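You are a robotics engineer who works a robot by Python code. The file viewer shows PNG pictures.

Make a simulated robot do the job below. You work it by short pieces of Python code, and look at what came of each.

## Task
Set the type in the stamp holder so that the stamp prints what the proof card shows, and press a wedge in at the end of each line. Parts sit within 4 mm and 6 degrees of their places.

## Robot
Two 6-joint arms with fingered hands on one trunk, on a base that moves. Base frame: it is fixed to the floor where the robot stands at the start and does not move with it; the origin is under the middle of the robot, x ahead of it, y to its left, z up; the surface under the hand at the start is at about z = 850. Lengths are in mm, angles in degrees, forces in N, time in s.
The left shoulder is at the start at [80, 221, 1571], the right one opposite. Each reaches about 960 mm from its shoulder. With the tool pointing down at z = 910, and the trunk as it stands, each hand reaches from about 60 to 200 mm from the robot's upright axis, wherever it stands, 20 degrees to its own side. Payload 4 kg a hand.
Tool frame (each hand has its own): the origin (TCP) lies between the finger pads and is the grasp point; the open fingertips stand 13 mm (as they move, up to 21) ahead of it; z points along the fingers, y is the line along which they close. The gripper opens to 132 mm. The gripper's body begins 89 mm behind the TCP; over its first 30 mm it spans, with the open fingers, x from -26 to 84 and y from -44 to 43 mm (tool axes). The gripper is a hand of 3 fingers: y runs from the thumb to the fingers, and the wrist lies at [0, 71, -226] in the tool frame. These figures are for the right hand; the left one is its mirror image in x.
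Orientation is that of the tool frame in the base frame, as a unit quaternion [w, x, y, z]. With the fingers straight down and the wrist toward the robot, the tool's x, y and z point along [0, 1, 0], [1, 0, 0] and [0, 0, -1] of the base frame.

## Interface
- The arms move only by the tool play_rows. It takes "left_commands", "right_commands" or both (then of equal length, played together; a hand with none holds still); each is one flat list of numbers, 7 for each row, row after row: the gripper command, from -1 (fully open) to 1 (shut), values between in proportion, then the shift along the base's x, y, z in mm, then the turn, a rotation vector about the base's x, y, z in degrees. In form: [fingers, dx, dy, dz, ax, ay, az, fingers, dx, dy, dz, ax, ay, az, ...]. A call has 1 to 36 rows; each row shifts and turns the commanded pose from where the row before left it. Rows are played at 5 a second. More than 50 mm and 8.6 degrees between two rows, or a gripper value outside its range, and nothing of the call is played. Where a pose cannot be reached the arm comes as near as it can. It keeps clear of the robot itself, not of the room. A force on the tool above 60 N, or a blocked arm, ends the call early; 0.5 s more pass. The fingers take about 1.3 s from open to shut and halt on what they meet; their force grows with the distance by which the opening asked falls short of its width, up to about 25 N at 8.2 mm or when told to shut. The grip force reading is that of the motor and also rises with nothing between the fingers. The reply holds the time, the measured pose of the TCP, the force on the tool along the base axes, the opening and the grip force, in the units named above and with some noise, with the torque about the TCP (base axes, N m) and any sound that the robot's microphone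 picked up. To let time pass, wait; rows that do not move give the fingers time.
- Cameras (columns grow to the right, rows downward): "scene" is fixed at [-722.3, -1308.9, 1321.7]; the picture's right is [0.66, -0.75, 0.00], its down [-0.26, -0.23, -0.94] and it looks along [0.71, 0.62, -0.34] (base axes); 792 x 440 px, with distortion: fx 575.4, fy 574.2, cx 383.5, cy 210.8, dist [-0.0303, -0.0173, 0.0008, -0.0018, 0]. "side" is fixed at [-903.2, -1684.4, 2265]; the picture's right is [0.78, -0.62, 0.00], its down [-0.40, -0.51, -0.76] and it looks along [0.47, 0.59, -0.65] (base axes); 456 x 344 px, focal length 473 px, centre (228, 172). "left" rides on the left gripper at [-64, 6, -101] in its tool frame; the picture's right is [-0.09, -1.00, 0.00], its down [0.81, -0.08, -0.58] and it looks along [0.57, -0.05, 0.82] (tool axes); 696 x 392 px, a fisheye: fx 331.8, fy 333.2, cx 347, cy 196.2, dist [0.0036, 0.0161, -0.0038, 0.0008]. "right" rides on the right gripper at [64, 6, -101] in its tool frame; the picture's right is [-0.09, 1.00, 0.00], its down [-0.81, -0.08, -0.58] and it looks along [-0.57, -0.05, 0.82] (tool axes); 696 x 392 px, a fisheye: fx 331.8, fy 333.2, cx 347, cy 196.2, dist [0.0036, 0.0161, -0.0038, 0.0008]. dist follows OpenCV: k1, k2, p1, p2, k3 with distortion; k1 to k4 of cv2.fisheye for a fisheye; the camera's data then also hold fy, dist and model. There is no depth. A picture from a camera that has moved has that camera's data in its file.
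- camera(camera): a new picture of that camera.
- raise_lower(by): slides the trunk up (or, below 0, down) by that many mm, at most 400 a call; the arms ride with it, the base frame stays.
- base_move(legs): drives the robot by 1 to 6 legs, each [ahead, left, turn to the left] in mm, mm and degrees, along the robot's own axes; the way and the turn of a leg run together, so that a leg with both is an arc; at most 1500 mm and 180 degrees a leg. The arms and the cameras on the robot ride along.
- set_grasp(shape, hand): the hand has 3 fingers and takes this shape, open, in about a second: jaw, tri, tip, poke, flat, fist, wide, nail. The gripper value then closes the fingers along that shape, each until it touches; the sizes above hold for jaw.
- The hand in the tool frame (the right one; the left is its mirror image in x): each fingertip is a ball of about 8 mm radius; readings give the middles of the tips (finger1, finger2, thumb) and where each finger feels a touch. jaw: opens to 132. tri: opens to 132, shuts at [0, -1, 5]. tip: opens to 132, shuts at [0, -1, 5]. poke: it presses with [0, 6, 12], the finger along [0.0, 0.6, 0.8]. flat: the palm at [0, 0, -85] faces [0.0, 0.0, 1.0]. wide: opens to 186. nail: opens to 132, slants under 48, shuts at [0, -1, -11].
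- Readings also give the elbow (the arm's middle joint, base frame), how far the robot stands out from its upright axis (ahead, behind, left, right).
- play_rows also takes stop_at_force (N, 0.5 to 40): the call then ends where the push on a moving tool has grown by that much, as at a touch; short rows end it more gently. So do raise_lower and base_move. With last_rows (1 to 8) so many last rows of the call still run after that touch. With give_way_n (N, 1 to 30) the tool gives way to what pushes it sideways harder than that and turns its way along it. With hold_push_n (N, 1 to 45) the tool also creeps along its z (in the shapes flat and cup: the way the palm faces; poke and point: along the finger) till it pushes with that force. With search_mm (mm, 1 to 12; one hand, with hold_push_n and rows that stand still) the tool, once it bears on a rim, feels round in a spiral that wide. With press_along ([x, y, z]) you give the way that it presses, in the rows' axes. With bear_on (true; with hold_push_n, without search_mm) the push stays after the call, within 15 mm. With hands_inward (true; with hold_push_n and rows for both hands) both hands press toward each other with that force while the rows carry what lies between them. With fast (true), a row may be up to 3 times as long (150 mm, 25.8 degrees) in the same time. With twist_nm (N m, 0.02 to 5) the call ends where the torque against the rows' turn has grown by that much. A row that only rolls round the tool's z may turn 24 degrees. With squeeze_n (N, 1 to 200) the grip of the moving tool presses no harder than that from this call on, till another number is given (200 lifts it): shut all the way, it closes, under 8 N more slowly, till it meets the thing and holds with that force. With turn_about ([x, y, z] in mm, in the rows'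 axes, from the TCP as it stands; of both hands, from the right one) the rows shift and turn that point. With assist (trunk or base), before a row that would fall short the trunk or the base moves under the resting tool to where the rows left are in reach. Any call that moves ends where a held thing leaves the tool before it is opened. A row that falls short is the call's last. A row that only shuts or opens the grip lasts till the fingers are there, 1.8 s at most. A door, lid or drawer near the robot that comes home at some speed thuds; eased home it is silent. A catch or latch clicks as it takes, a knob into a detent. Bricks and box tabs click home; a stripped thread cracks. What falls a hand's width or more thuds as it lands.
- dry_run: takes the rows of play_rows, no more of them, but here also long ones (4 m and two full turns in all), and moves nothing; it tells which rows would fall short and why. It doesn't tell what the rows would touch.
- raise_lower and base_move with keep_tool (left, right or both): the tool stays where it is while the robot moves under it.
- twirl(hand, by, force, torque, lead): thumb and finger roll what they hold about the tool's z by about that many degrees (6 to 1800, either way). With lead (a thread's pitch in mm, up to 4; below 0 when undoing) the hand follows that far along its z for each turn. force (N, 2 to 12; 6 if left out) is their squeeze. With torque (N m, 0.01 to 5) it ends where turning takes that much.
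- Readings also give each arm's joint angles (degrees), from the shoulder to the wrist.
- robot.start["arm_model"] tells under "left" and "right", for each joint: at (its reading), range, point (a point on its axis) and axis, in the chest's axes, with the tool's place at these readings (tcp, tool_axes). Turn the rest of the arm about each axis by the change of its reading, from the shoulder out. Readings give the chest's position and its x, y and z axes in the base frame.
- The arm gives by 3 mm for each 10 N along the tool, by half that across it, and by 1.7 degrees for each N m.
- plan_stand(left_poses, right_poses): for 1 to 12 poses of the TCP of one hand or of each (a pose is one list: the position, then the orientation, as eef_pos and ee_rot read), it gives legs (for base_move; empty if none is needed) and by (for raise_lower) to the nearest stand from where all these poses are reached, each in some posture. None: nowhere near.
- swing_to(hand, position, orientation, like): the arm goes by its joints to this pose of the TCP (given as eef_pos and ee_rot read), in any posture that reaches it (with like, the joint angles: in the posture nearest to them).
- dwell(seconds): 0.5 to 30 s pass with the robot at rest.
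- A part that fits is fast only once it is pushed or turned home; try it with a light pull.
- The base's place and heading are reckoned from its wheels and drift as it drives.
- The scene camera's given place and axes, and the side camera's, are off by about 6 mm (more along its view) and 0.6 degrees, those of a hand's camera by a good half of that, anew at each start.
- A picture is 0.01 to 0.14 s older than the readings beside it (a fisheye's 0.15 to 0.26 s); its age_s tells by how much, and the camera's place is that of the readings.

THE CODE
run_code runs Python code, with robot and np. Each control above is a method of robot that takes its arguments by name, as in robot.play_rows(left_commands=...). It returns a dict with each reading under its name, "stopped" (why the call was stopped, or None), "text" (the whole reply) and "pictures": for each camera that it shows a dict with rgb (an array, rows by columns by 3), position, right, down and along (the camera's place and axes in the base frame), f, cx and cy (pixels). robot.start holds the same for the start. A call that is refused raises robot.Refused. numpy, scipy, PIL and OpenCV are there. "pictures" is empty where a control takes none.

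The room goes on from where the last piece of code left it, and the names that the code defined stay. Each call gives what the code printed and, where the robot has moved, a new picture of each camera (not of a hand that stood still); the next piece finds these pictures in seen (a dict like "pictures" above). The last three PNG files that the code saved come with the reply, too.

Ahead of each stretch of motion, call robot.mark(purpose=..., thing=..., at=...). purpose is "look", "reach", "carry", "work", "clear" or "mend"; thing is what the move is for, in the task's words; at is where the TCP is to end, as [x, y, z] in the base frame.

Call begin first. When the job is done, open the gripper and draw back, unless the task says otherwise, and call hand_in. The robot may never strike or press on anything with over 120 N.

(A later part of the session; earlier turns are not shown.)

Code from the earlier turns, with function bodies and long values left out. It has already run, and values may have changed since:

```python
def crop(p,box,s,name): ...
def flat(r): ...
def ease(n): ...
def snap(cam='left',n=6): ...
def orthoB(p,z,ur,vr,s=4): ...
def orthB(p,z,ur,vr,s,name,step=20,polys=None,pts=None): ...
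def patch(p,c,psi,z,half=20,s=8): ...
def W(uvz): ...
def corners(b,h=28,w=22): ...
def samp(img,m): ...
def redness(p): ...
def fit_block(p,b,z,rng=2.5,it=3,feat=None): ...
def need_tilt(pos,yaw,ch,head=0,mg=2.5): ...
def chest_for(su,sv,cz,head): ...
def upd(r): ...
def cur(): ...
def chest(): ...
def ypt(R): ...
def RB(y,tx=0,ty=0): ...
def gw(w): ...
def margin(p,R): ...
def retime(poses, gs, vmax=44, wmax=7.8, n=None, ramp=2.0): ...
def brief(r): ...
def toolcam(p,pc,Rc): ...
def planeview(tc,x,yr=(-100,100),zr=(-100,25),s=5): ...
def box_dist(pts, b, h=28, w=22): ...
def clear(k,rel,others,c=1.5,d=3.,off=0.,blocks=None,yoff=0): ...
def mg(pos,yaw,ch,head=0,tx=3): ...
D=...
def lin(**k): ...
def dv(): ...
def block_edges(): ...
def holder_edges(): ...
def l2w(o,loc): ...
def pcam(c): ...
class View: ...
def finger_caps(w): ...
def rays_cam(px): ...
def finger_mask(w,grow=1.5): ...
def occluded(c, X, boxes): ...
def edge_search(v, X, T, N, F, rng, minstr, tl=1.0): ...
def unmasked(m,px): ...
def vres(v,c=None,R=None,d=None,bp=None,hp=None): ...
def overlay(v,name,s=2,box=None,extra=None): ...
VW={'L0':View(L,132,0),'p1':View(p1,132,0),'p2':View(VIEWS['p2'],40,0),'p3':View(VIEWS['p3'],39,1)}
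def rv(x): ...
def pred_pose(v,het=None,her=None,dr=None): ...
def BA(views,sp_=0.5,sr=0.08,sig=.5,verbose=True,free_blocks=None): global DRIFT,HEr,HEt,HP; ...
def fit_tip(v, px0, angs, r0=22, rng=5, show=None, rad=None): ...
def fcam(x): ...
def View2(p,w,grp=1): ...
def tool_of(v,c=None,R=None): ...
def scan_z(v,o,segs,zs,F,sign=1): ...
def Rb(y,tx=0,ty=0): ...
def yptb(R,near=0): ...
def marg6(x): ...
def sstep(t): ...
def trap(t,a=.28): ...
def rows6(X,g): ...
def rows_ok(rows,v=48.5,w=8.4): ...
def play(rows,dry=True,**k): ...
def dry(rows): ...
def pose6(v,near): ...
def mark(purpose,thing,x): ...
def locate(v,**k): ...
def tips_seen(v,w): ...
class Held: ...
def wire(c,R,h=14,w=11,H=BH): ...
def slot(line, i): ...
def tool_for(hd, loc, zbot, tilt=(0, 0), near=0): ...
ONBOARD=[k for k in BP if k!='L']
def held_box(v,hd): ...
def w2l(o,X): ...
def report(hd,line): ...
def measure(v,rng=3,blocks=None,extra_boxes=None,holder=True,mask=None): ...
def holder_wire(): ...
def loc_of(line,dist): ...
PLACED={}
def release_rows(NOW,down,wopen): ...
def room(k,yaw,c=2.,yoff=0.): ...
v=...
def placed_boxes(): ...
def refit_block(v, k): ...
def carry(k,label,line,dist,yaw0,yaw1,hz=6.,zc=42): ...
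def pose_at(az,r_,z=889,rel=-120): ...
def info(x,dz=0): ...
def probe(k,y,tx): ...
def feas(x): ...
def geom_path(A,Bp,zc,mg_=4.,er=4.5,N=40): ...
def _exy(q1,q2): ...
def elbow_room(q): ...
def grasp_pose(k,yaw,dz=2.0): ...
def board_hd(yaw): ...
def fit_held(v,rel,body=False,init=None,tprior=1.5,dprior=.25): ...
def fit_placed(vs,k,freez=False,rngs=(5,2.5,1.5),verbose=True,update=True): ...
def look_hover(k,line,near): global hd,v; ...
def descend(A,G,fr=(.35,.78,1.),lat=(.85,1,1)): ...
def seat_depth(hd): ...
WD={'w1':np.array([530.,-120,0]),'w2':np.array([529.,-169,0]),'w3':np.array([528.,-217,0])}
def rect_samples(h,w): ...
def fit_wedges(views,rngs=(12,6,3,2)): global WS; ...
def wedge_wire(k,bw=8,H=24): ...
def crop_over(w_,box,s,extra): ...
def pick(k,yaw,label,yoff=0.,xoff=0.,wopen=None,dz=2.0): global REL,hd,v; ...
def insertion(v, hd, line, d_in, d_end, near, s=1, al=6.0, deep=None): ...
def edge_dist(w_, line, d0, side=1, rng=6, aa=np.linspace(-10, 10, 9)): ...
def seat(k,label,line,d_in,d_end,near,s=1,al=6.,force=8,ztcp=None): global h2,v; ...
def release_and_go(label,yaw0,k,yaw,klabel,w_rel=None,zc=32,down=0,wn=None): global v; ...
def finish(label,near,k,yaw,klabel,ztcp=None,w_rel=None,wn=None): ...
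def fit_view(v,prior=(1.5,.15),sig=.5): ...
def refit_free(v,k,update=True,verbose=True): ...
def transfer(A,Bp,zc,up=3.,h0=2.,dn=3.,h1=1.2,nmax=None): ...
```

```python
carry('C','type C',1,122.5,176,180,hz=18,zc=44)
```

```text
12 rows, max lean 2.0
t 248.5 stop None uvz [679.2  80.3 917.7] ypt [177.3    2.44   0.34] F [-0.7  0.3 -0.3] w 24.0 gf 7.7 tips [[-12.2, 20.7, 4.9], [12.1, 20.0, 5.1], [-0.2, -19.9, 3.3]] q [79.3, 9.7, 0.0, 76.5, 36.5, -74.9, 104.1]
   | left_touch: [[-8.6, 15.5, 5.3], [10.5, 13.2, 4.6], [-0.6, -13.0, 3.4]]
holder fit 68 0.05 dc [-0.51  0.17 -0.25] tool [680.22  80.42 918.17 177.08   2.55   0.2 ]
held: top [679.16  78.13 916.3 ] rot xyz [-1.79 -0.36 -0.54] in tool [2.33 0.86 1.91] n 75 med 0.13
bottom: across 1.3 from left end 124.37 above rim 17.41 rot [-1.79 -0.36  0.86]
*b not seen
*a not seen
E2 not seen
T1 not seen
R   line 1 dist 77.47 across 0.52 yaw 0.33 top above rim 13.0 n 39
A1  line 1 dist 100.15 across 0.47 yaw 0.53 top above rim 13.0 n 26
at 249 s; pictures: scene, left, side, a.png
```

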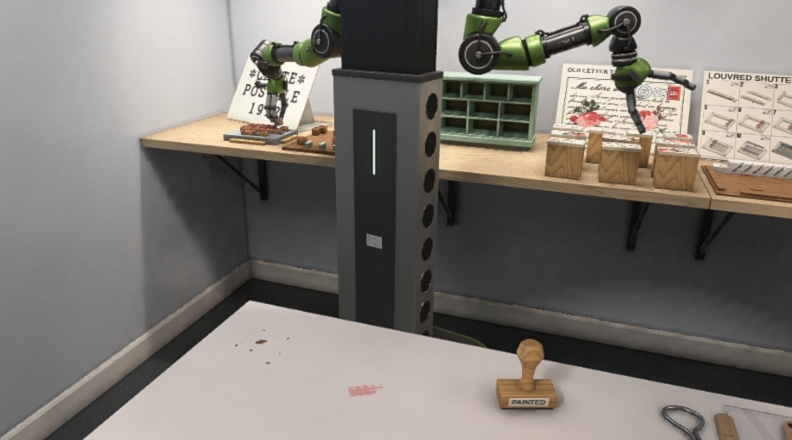

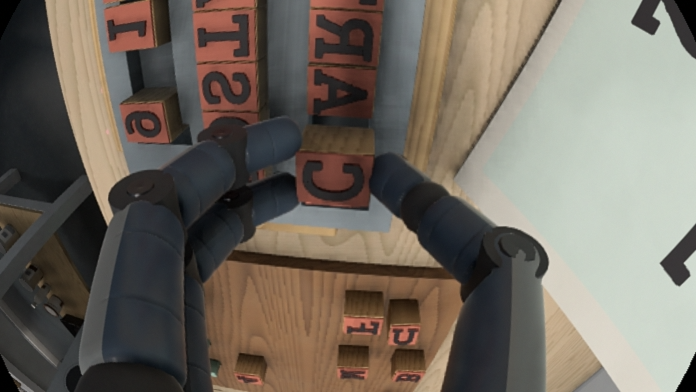

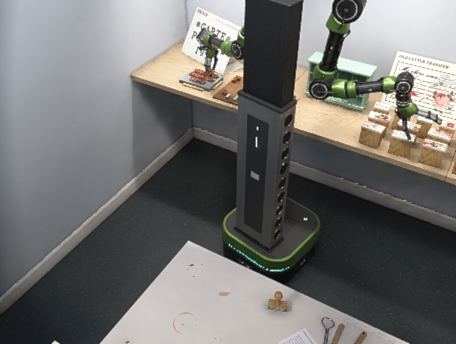

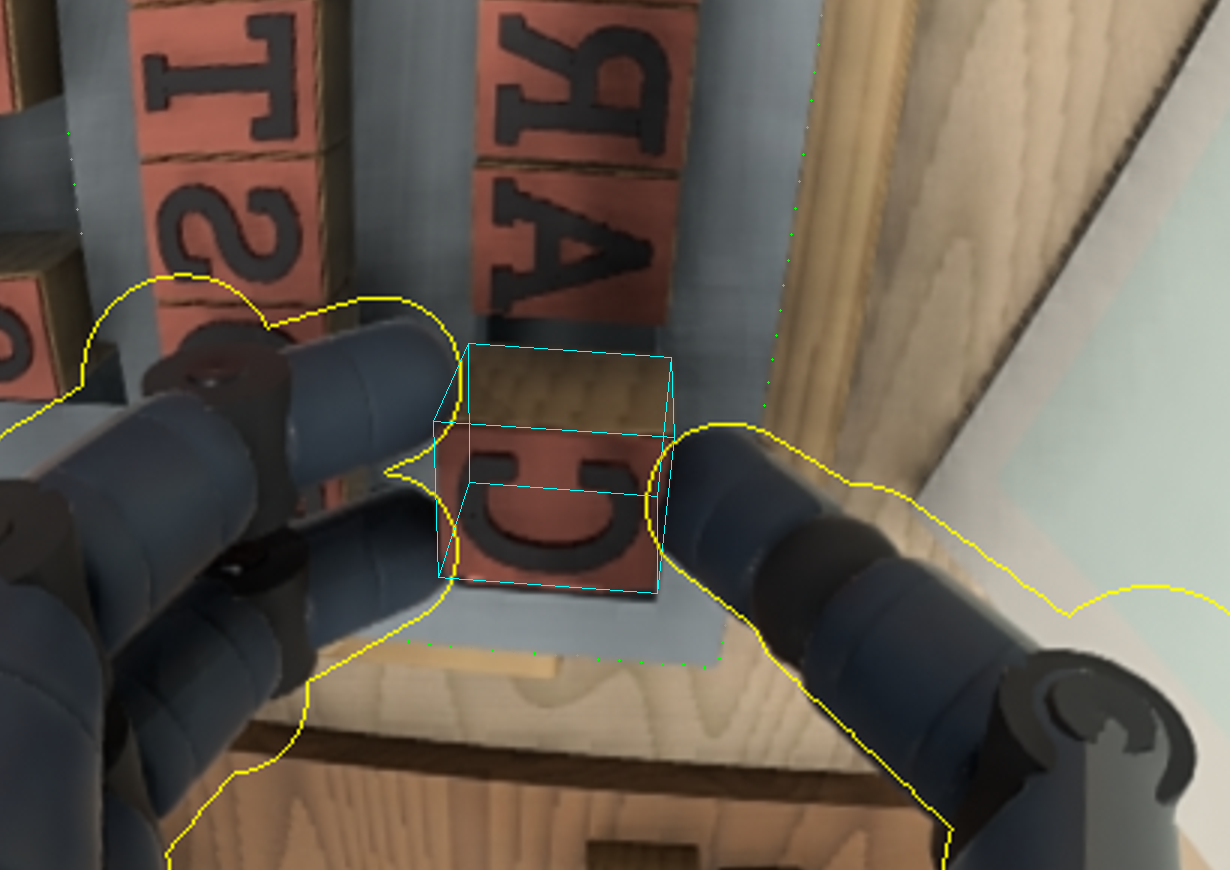

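```python
ok=seat('C','type C',1,(123.0,123.0),120.0,180,ztcp=5.5,force=7)
```

```text
t 252.4 stop None uvz [678.4  84.  893.2] ypt [176.76   2.31  -1.44] F [-0.7 -2.5  1.5] w 24.0 gf 8.5 tips [[-12.8, 19.6, 5.2], [12.1, 20.0, 5.1], [-0.2, -19.9, 3.3]] q [79.4, 10.2, 0.0, 71.4, 37.1, -70.4, 99.7]
   | left_touch: [[-8.6, 15.4, 4.6], [11.0, 14.2, 5.2], [0.3, -13.2, 4.2]]
holder fit 77 0.07 tool [678.96  83.24 892.97 176.56   2.42  -1.52] aim [679.23  83.96 891.92 176.32   2.98  -1.58]
held: top [677.73  80.2  890.81] rot xyz [ 0.38 -0.41 -0.71] in tool [3.17 0.96 2.12] n 56 med 0.2
bottom: across -0.18 from left end 121.39 above rim -8.1 rot [ 0.38 -0.41  0.68]
seated depth 7.9 slip 0.9 (1, 121.55557597552448)
at 252 s; pictures: scene, left, side, b.png
```

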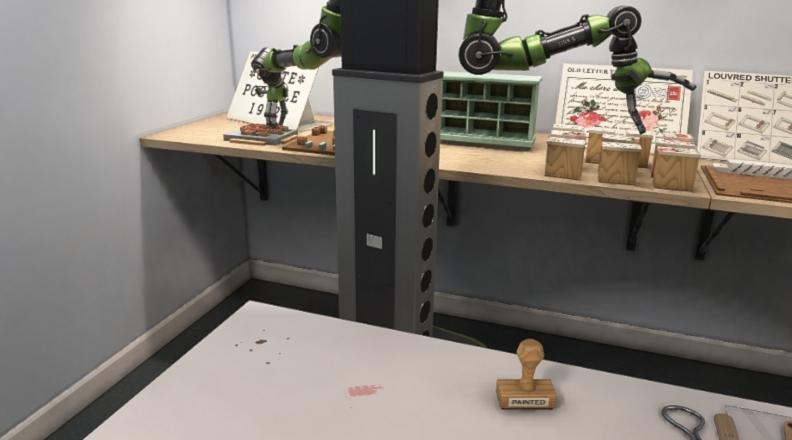

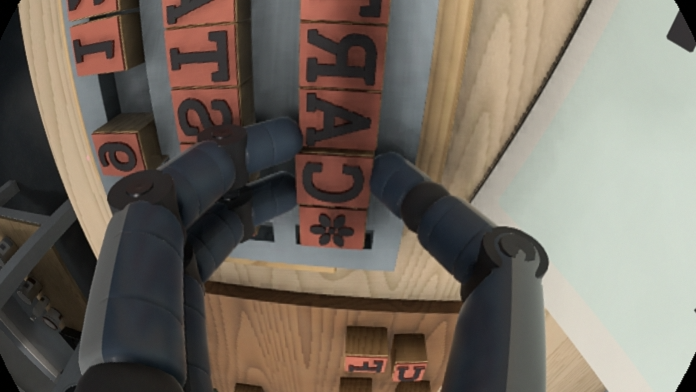

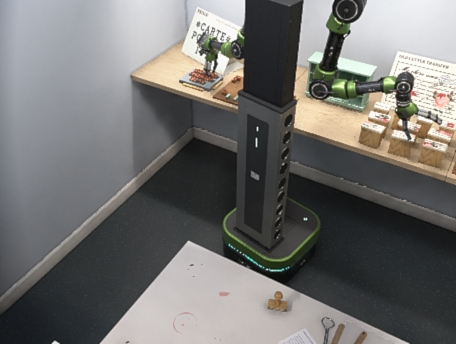

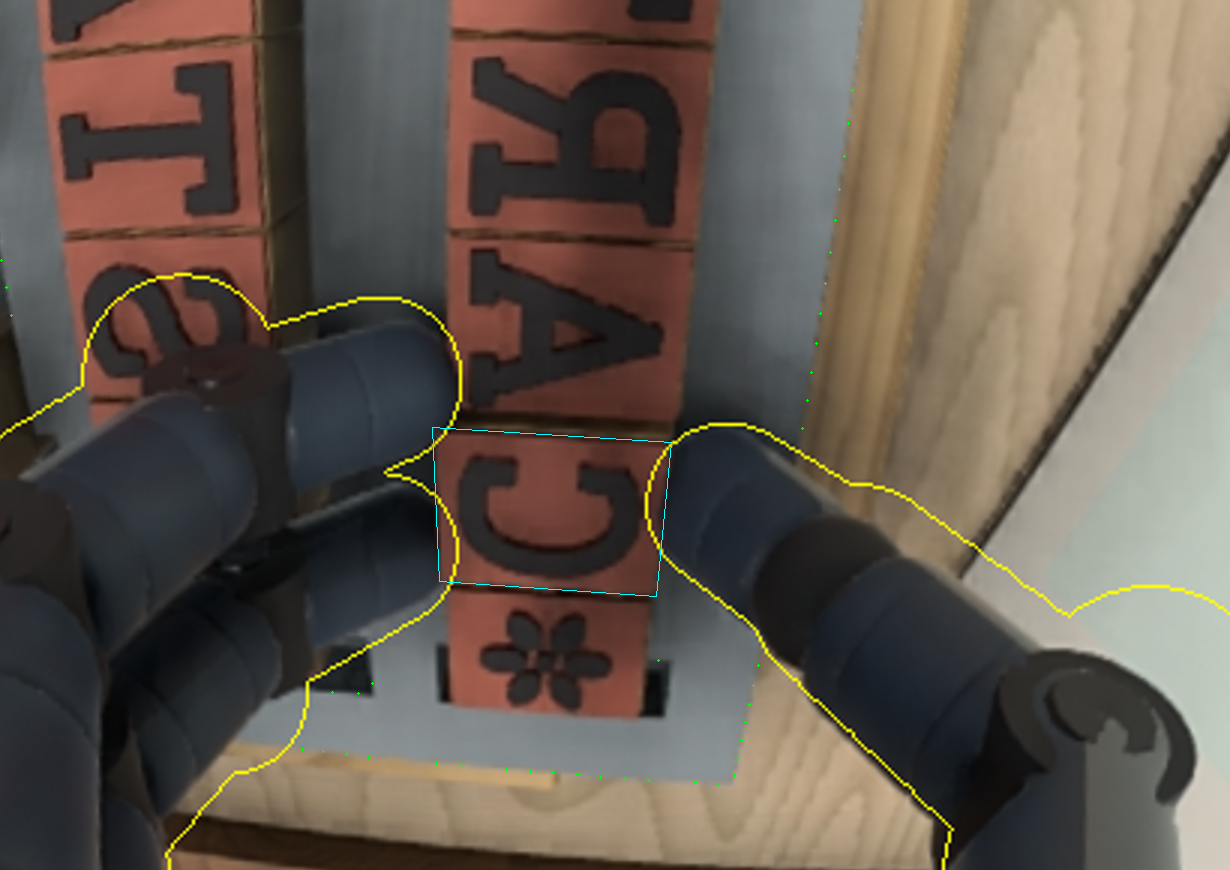

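```python
finish('type C',180,'1a',176,'type 1',ztcp=5.5,w_rel=30.5,wn=32)
```

```text
12 rows, max lean 2.4 room [[], []]
t 253.4 stop None uvz [678.9  84.8 891.9] ypt [176.76   2.29  -1.6 ] F [-0.6  0.  -0.4] w 28.8 gf 0.0 tips [[-12.6, 22.9, 5.1], [12.3, 23.5, 5.8], [0.6, -23.4, 4.6]] q [79.4, 10.3, 0.0, 71.3, 37.1, -70.2, 99.7]
t 256.3 stop None uvz [ 745.  -268.1  910.8] ypt [175.75   2.45  -0.04] F [-0.4 -0.5  0.2] w 30.1 gf 0.0 tips [[-12.0, 23.4, 6.1], [12.0, 25.0, 6.0], [-0.4, -24.5, 4.0]] q [26.0, -20.2, 0.0, 105.4, 14.3, -49.8, 156.2]
fit n 17 med 0.06 dc [-1.19  0.61  1.1 ] dr [-0.03  0.05  0.06]
tool [ 745.78 -266.02  912.15  175.68    2.43   -0.24] aim [ 746.35 -268.8   912.5   175.56    2.      0.  ]
at 256 s; pictures: scene, left, side
```

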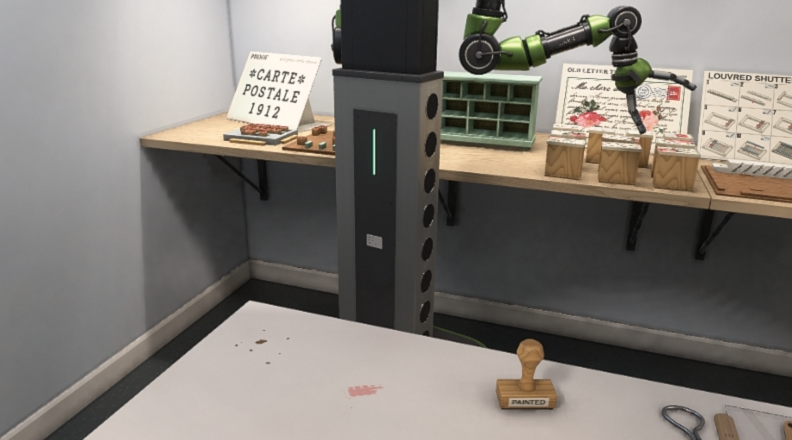

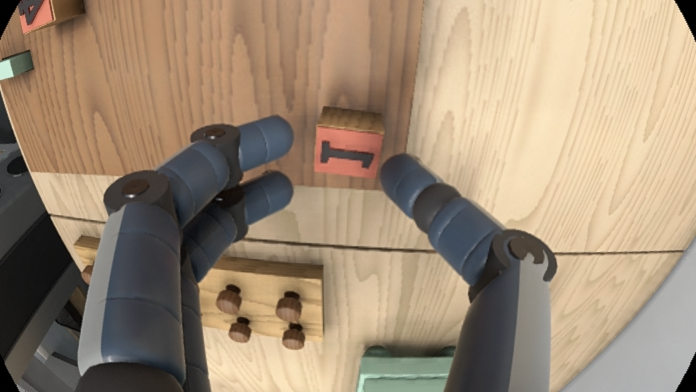

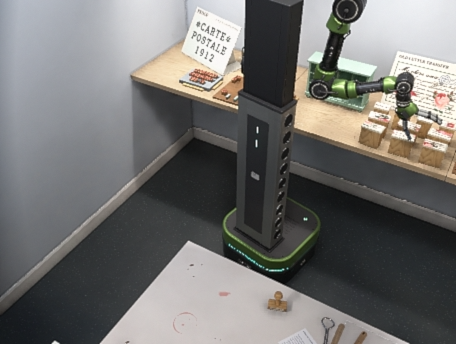

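```python
from PIL import Image
p=snap()[0]
im=Image.fromarray(np.asarray(p['rgb']).astype(np.uint8)).crop((300,95,400,195)).resize((700,700),Image.LANCZOS).rotate(90)
im2=Image.fromarray(np.asarray(VW['iA1'].p['rgb'] if hasattr(VW['iA1'],'p') else VW['iA1'].rgb).astype(np.uint8)).crop((85,0,185,100)).resize((700,700),Image.LANCZOS).rotate(90)
o=Image.new('RGB',(1400,700)); o.paste(im,(0,0)); o.paste(im2,(700,0)); o.save('c.png')
```

```text
at 256 s; pictures: c.png
```

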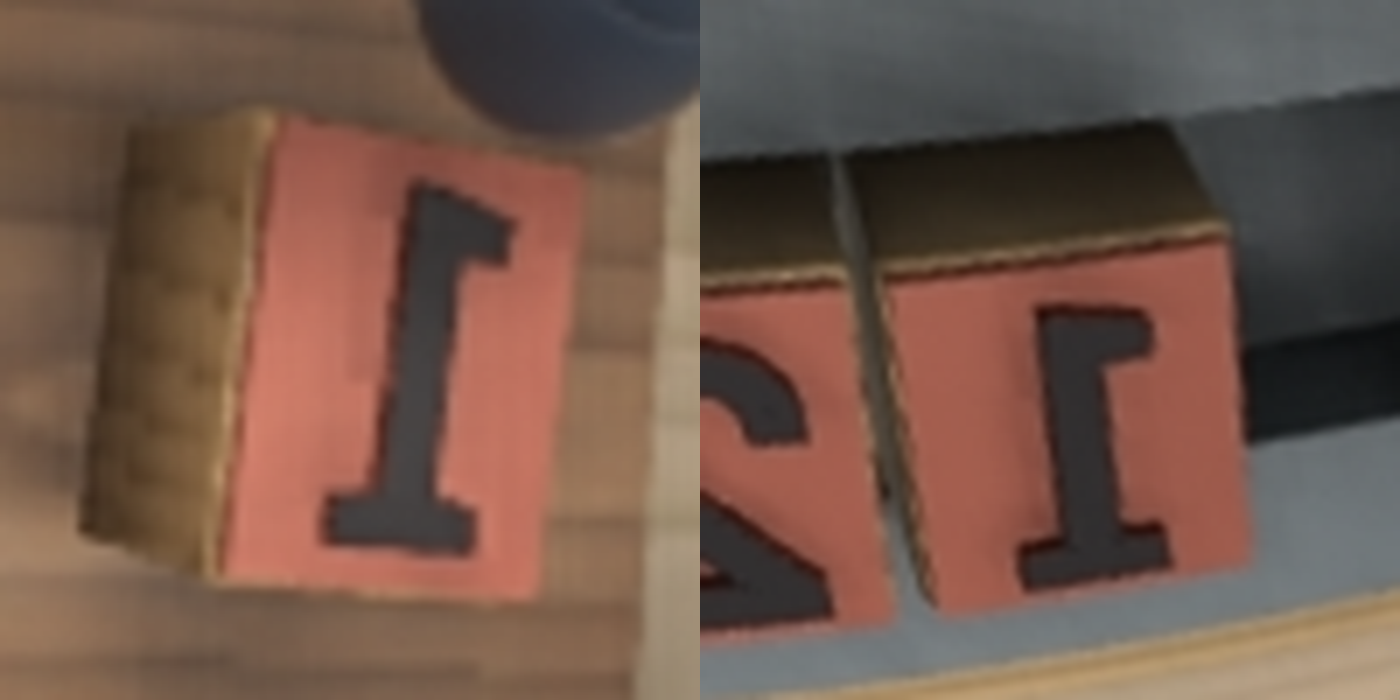

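```python
ok=pick('1a',176,'type 1',xoff=1.0,yoff=0,dz=2.3,wopen=32)
```

```text
refit 1a [ 0.    0.02 -0.6 ] 10
t 258.4 stop None uvz [ 746.4 -269.6  889.5] ypt [175.17   1.65   0.09] F [-0.5 -0.   0.7] w 23.0 gf 8.3 tips [[-12.4, 20.7, 5.1], [11.9, 19.6, 4.7], [-0.3, -20.1, 3.7]] q [26.0, -19.8, 0.0, 101.3, 16.2, -45.9, 154.0]
   | left_touch: [[-10.6, 14.0, 4.5], [8.7, 15.2, 4.4], [0.1, -13.1, 3.9]]
Traceback (most recent call last):
  File "code31", line 4, in locate
    for rng in (8,4,2.5,2): n=measure(v,rng,**k); e=fit_view(v)
                                                    ~~~~~~~~^^^
  File "code79", line 6, in fit_view
    s=least_squares(f,x0); v.c=c0+s.x[:3]; v.R=rv(s.x[3:])@R0
  File "code79", line 5, in f
    e=vres(v,c0+x[:3],rv(x[3:])@R0)/sig; return np.r_[np.sign(e)*np.sqrt(2*(np.sqrt(1+e*e)-1)),x[:3]/prior[0],x[3:]/prior[1]]
      ~~~~^^^^^^^^^^^^^^^^^^^^^^^^^
  File "code26", line 83, in vres
    return np.concatenate([((pcam((l2w(hp if k=='H' else bp[k],A@d)-c)@R.T)-px)*n).sum(1) for k,A,px,n in v.meas])
           ~~~~~~~~~~~~~~^^^^^^^^^^^^^^^^^^^^^^^^^^^^^^^^^^^^^^^^^^^^^^^^^^^^^^^^^^^^^^^^^^^^^^^^^^^^^^^^^^^^^^^^^
ValueError: need at least one array to concatenate
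at 258 s; pictures: scene, left, side
```

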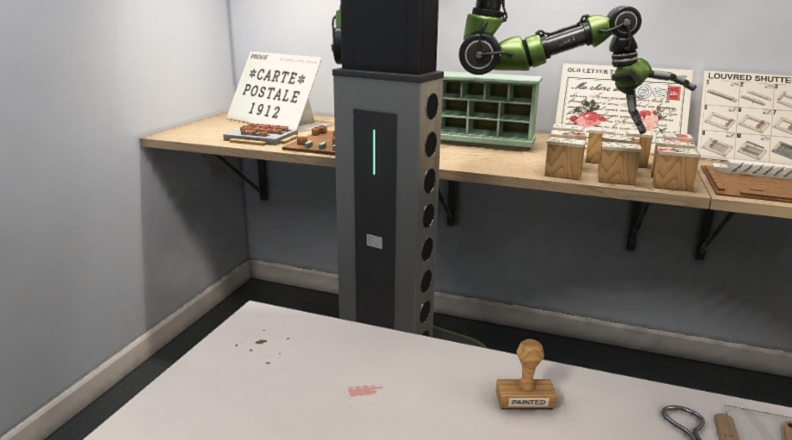

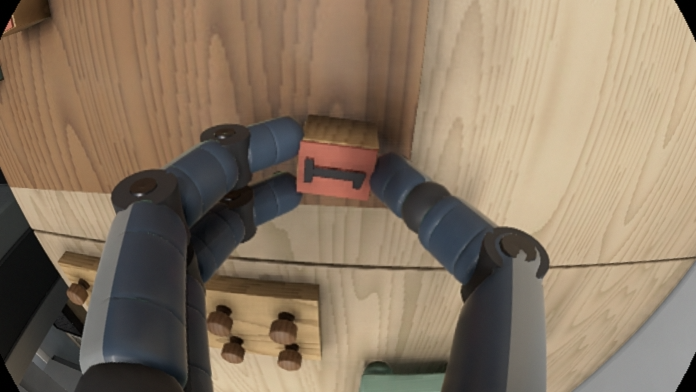

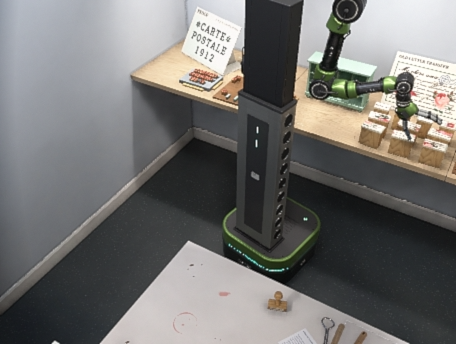

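```python
v=VW['g1a']=View2(snap()[0],27)
print('tool',pose6(v,176).round(2))
tp,tR=tool_of(v); R0=rv([0,0,pose6(v,176)[3]-REL]); c0=np.array([tp[0],tp[1],D['zb']])
hd=fit_held(v,REL,init=(tR.T@(c0-tp),tR.T@R0),tprior=.4,dprior=.4)
overlay(v,'a.png',3,box=(150,10,560,300),extra=wire(hd.c,hd.R))
print(REL,ONBOARD)
```

```text
tool [ 747.34 -269.36  890.27  175.15    1.75    0.03]
held: top [ 746.92 -268.57  887.51] rot xyz [-0.27  0.03 -6.93] in tool [-0.74  0.4   2.77] n 52 med 0.2
180 ['B', 'U', 'F', 'M', '4', '7']
at 258 s; pictures: a.png
```

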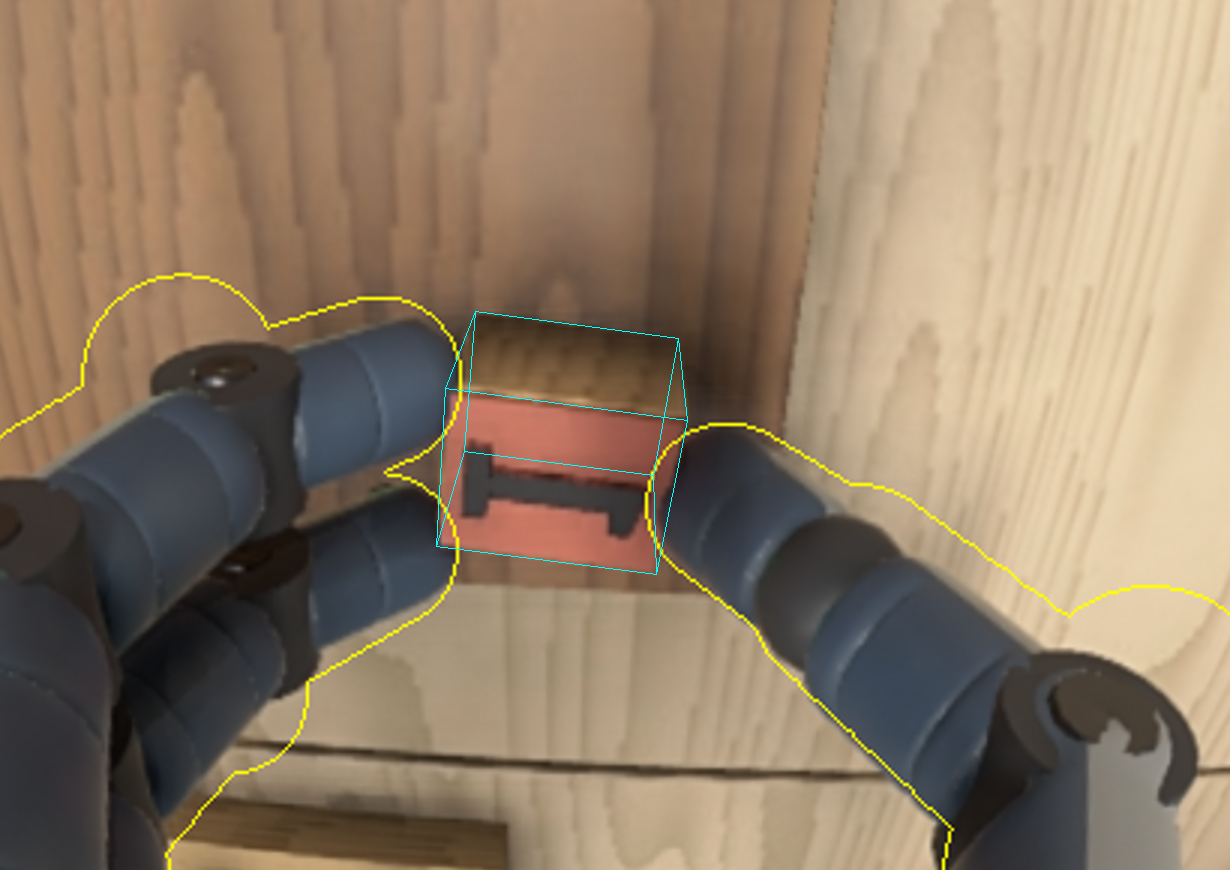

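```python
carry('1a','type 1',3,112,176,180,hz=6.5)
```

```text
14 rows, max lean 1.7
t 261.7 stop None uvz [580.5  57.2 906.8] ypt [-179.32    1.97   -0.06] F [-0.4  0.8 -0.5] w 22.7 gf 8.4 tips [[-12.4, 20.7, 5.1], [11.9, 19.6, 4.7], [-0.3, -20.1, 3.7]] q [91.8, 1.0, 0.0, 85.1, 37.9, -80.0, 96.3]
   | left_touch: [[-11.4, 13.8, 5.6], [8.8, 14.8, 5.5], [-0.4, -13.8, 4.1]]
holder fit 53 0.05 dc [-1.02  0.1   0.2 ] tool [580.61  57.93 908.54 180.54   1.85  -0.25]
held: top [580.11  58.79 905.63] rot xyz [-0.21  0.28 -2.36] in tool [-0.85  0.39  2.94] n 82 med 0.12
bottom: across -1.55 from left end 111.99 above rim 6.72 rot [-0.21  0.28 -0.97]
9   line 3 dist 84.0 across -0.43 yaw 0.06 top above rim 13.0 n 39
1b not seen
2 not seen
at 262 s; pictures: scene, left, side, a.png
```

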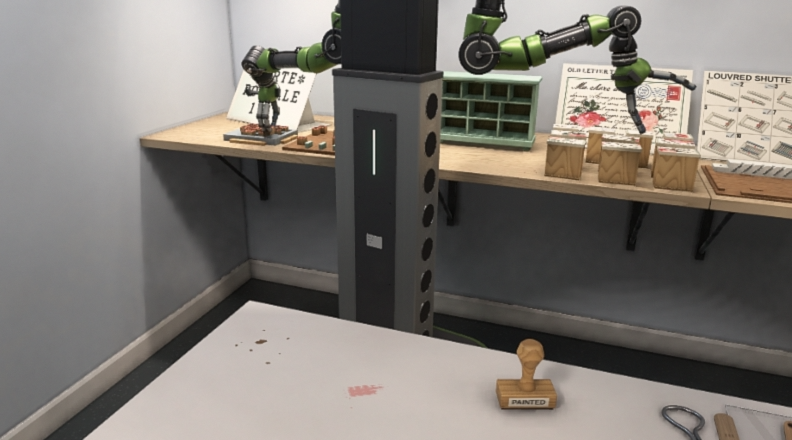

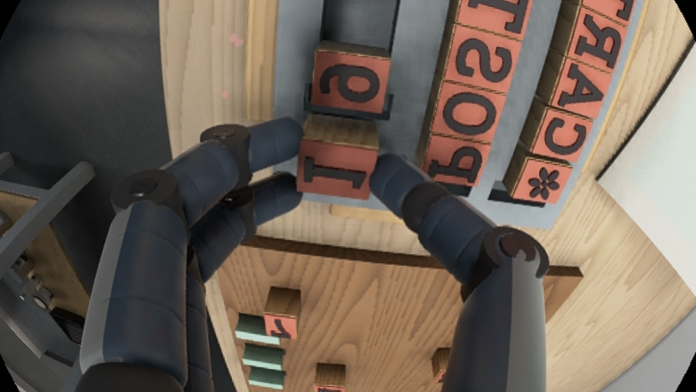

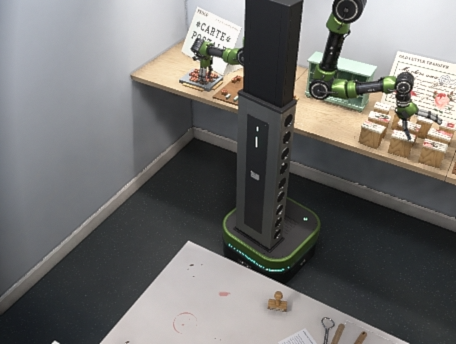

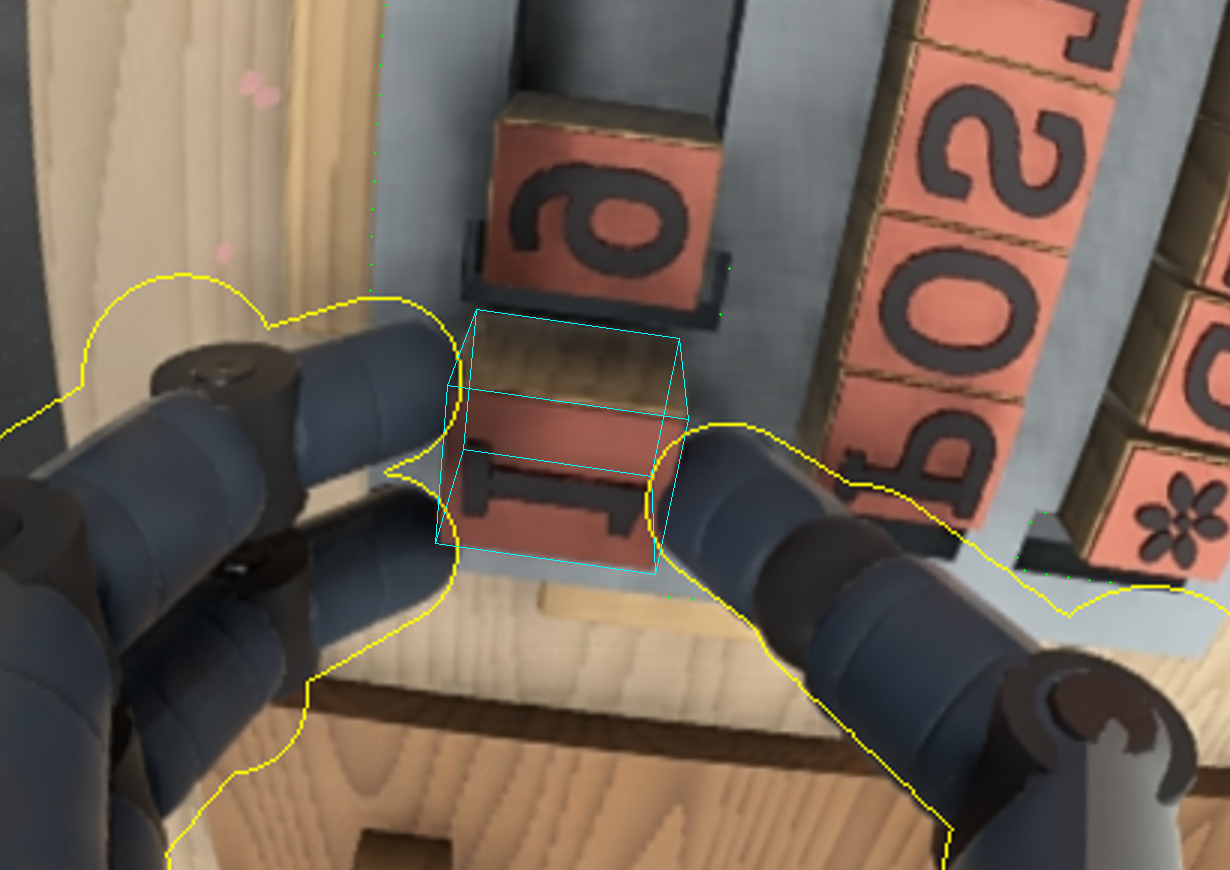

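```python
_ins=insertion
def insertion(v,hd,line,d_in,d_end,near,s=1,al=6.,deep=None):
    NOW=pose6(v,near)
    st=[(0,4.2,0,107.5),(0,3.2,0,102.5),(0,3.0,0,97.5),(-.2,3.0,0,92.5),(-.6,3.0,al*.25,88),(-.9,2.6,al*.6,84.5),(-1.0,1.5,al,83),(-.9,-.5,al,83),(.2,-1.0,al,83),(1.1,-1.6,al,83),(1.0,-3.5,al*.7,83),(.5,-6.5,al*.3,83),(.1,-deep+1.5,0,82)]
    m=3; st+=[(0,-deep+1.2*(1-j/m),0,82+(d_end-82)*j/m) for j in range(1,m+1)]
    return np.array([NOW]+[tool_for(hd,loc_of(line,d_)+[s*a,0],D['zt']+z,tilt=(0,s*t),near=near) for a,z,t,d_ in st])
PLACED['9']=(3,55.5);PLACED['1b']=(3,33.3);PLACED['2']=(3,11.2)
try: ok=seat('1a','type 1',3,83,75.2,180,s=-1,ztcp=5.0,force=8)
finally: insertion=_ins
```

```text
t 265.4 stop None uvz [583.8  93.1 890.8] ypt [-178.5     1.11   -0.23] F [-0.7 -2.2 -0.9] w 22.7 gf 8.4 tips [[-12.4, 20.7, 5.1], [11.9, 19.6, 4.7], [-0.3, -20.1, 3.7]] q [92.6, 6.9, 0.0, 75.2, 39.1, -76.6, 93.8]
   | left_touch: [[-11.6, 14.4, 5.9], [7.6, 14.6, 5.1], [0.4, -13.1, 4.4]]
holder fit 75 0.05 tool [583.39  92.47 891.49 181.41   1.22  -0.27] aim [582.93  94.58 891.39 181.52   1.56  -0.45]
held: top [582.61  93.04 888.6 ] rot xyz [-0.2  -0.29 -1.65] in tool [-0.57  0.7   2.91] n 50 med 0.07
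bottom: across 0.36 from left end 77.69 above rim -10.31 rot [-0.2  -0.29 -0.26]
seated depth 10.3 slip 0.4 (3, 77.60100340488817)
at 265 s; pictures: scene, left, side, b.png
```

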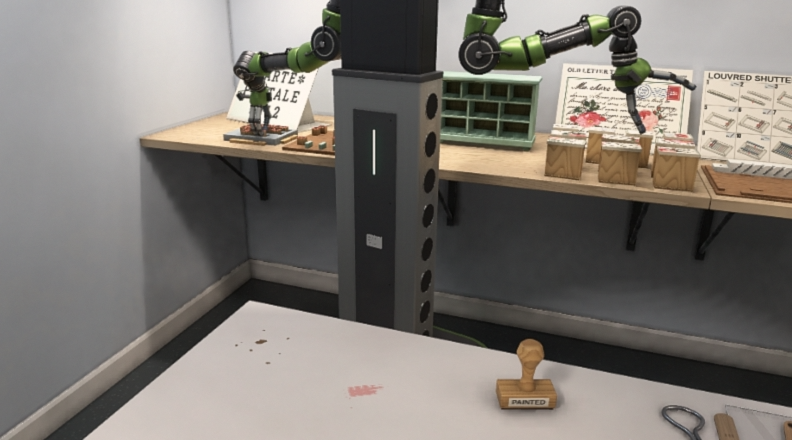

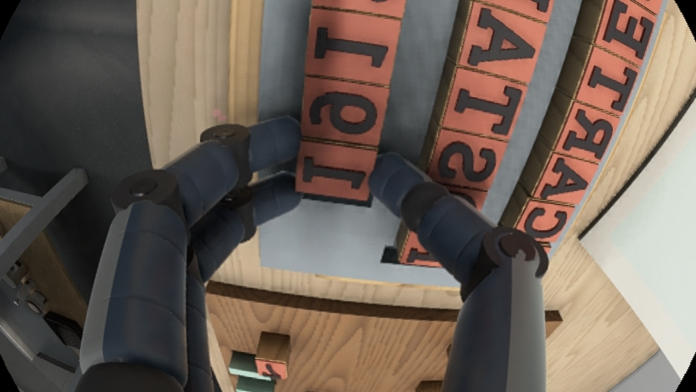

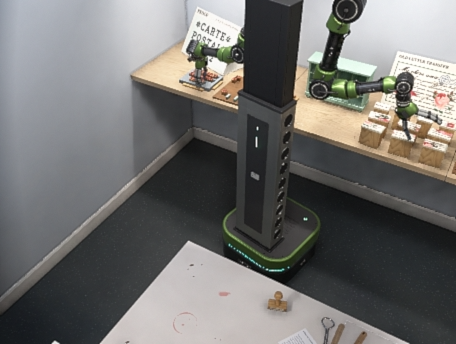

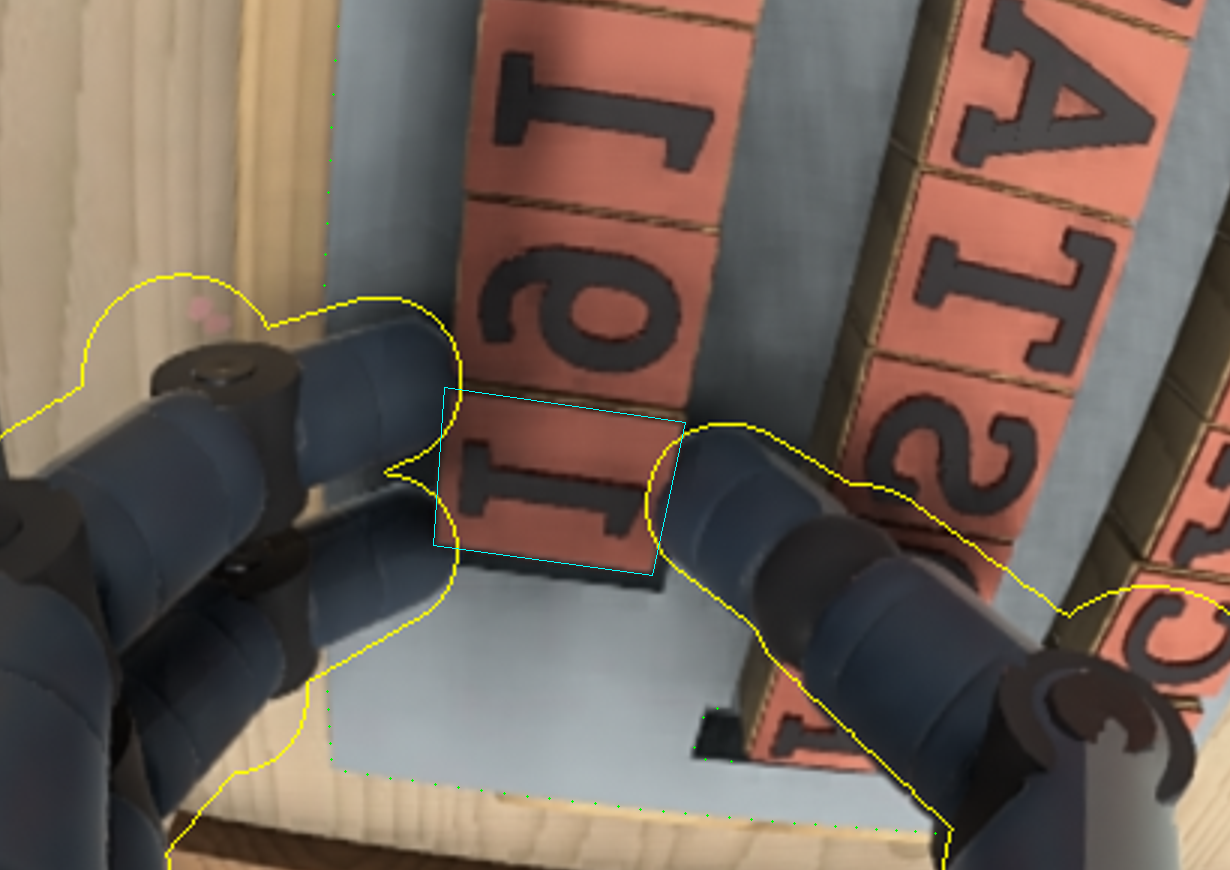

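```python
for k,w_ in VW.items():
    o=[]
    for n_ in WD:
        X=np.array([[WD[n_][0],WD[n_][1],875.]]); cz=(X-w_.c)@w_.R.T; q=w_.pr(X)[0]
        if cz[0,2]>20 and 10<q[0]<686 and 10<q[1]<382: o.append((n_,q.round(0).tolist(),round(np.linalg.norm(cz))))
    if o and min(a[2] for a in o)<240: print(k,w_.c.round(0),o)
print([a for a in dir(v) if not a.startswith('_')])
```

```text
p1 [ 567. -286. 1091.] [('w1', [470.0, 249.0], 279), ('w2', [492.0, 199.0], 251), ('w3', [515.0, 139.0], 231)]
h9 [ 527. -271. 1012.] [('w1', [654.0, 87.0], 209), ('w2', [591.0, 55.0], 175), ('w3', [502.0, 20.0], 149)]
g9 [ 528. -271.  986.] [('w2', [627.0, 73.0], 156), ('w3', [530.0, 31.0], 126)]
hA2 [ 563. -272. 1015.] [('w1', [521.0, 236.0], 214), ('w2', [508.0, 172.0], 180), ('w3', [484.0, 85.0], 155)]
gA2 [ 562. -274.  989.] [('w1', [541.0, 274.0], 200), ('w2', [532.0, 210.0], 163), ('w3', [511.0, 115.0], 134)]
h2 [ 584.  -81. 1012.] [('w1', [229.0, 62.0], 150), ('w2', [233.0, 162.0], 169), ('w3', [239.0, 237.0], 198)]
g2 [587. -79. 989.] [('w1', [202.0, 78.0], 131), ('w2', [211.0, 188.0], 152), ('w3', [224.0, 265.0], 185)]
hT2 [ 650.  -82. 1013.] [('w1', [114.0, 72.0], 185), ('w2', [133.0, 159.0], 201), ('w3', [154.0, 227.0], 226)]
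gT2 [649. -81. 988.] [('w1', [83.0, 88.0], 167), ('w2', [109.0, 183.0], 184), ('w3', [136.0, 254.0], 212)]
hE2 [ 669. -115. 1013.] [('w1', [84.0, 41.0], 196), ('w2', [109.0, 129.0], 202), ('w3', [137.0, 202.0], 220)]
gE2 [ 668. -116.  988.] [('w1', [51.0, 51.0], 178), ('w2', [83.0, 148.0], 185), ('w3', [118.0, 226.0], 205)]
hT1 [ 638.  -40. 1013.] [('w1', [126.0, 116.0], 189), ('w2', [135.0, 192.0], 214), ('w3', [147.0, 250.0], 247)]
gT1 [639. -41. 989.] [('w1', [99.0, 132.0], 173), ('w2', [115.0, 214.0], 200), ('w3', [132.0, 272.0], 235)]
hS [ 654.    7. 1012.] [('w1', [155.0, 221.0], 219), ('w2', [176.0, 276.0], 251), ('w3', [195.0, 316.0], 287)]
gS [657.   5. 987.] [('w1', [134.0, 239.0], 206), ('w2', [162.0, 293.0], 239), ('w3', [184.0, 332.0], 277)]
hP [ 603.  -11. 1011.] [('w1', [202.0, 191.0], 185), ('w2', [214.0, 255.0], 217), ('w3', [224.0, 302.0], 255)]
gP [602. -10. 989.] [('w1', [192.0, 213.0], 169), ('w2', [205.0, 279.0], 204), ('w3', [217.0, 324.0], 244)]
['R', 'R0', 'asp', 'blocks', 'blue', 'boxes', 'c', 'c0', 'f', 'grp', 'lum', 'meas', 'p', 'pr', 'red', 'tool', 'w']
at 265 s; pictures: none, as the robot has not moved
```

```python
crop(VW['g2'].p,(140,20,290,300),4,'a.png')
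crop(VW['gA2'].p,(450,60,620,310),4,'b.png')
crop(VW['i1a'].p,(280,60,600,240),4,'c.png')
```

```text
at 265 s; pictures: a.png, b.png, c.png
```

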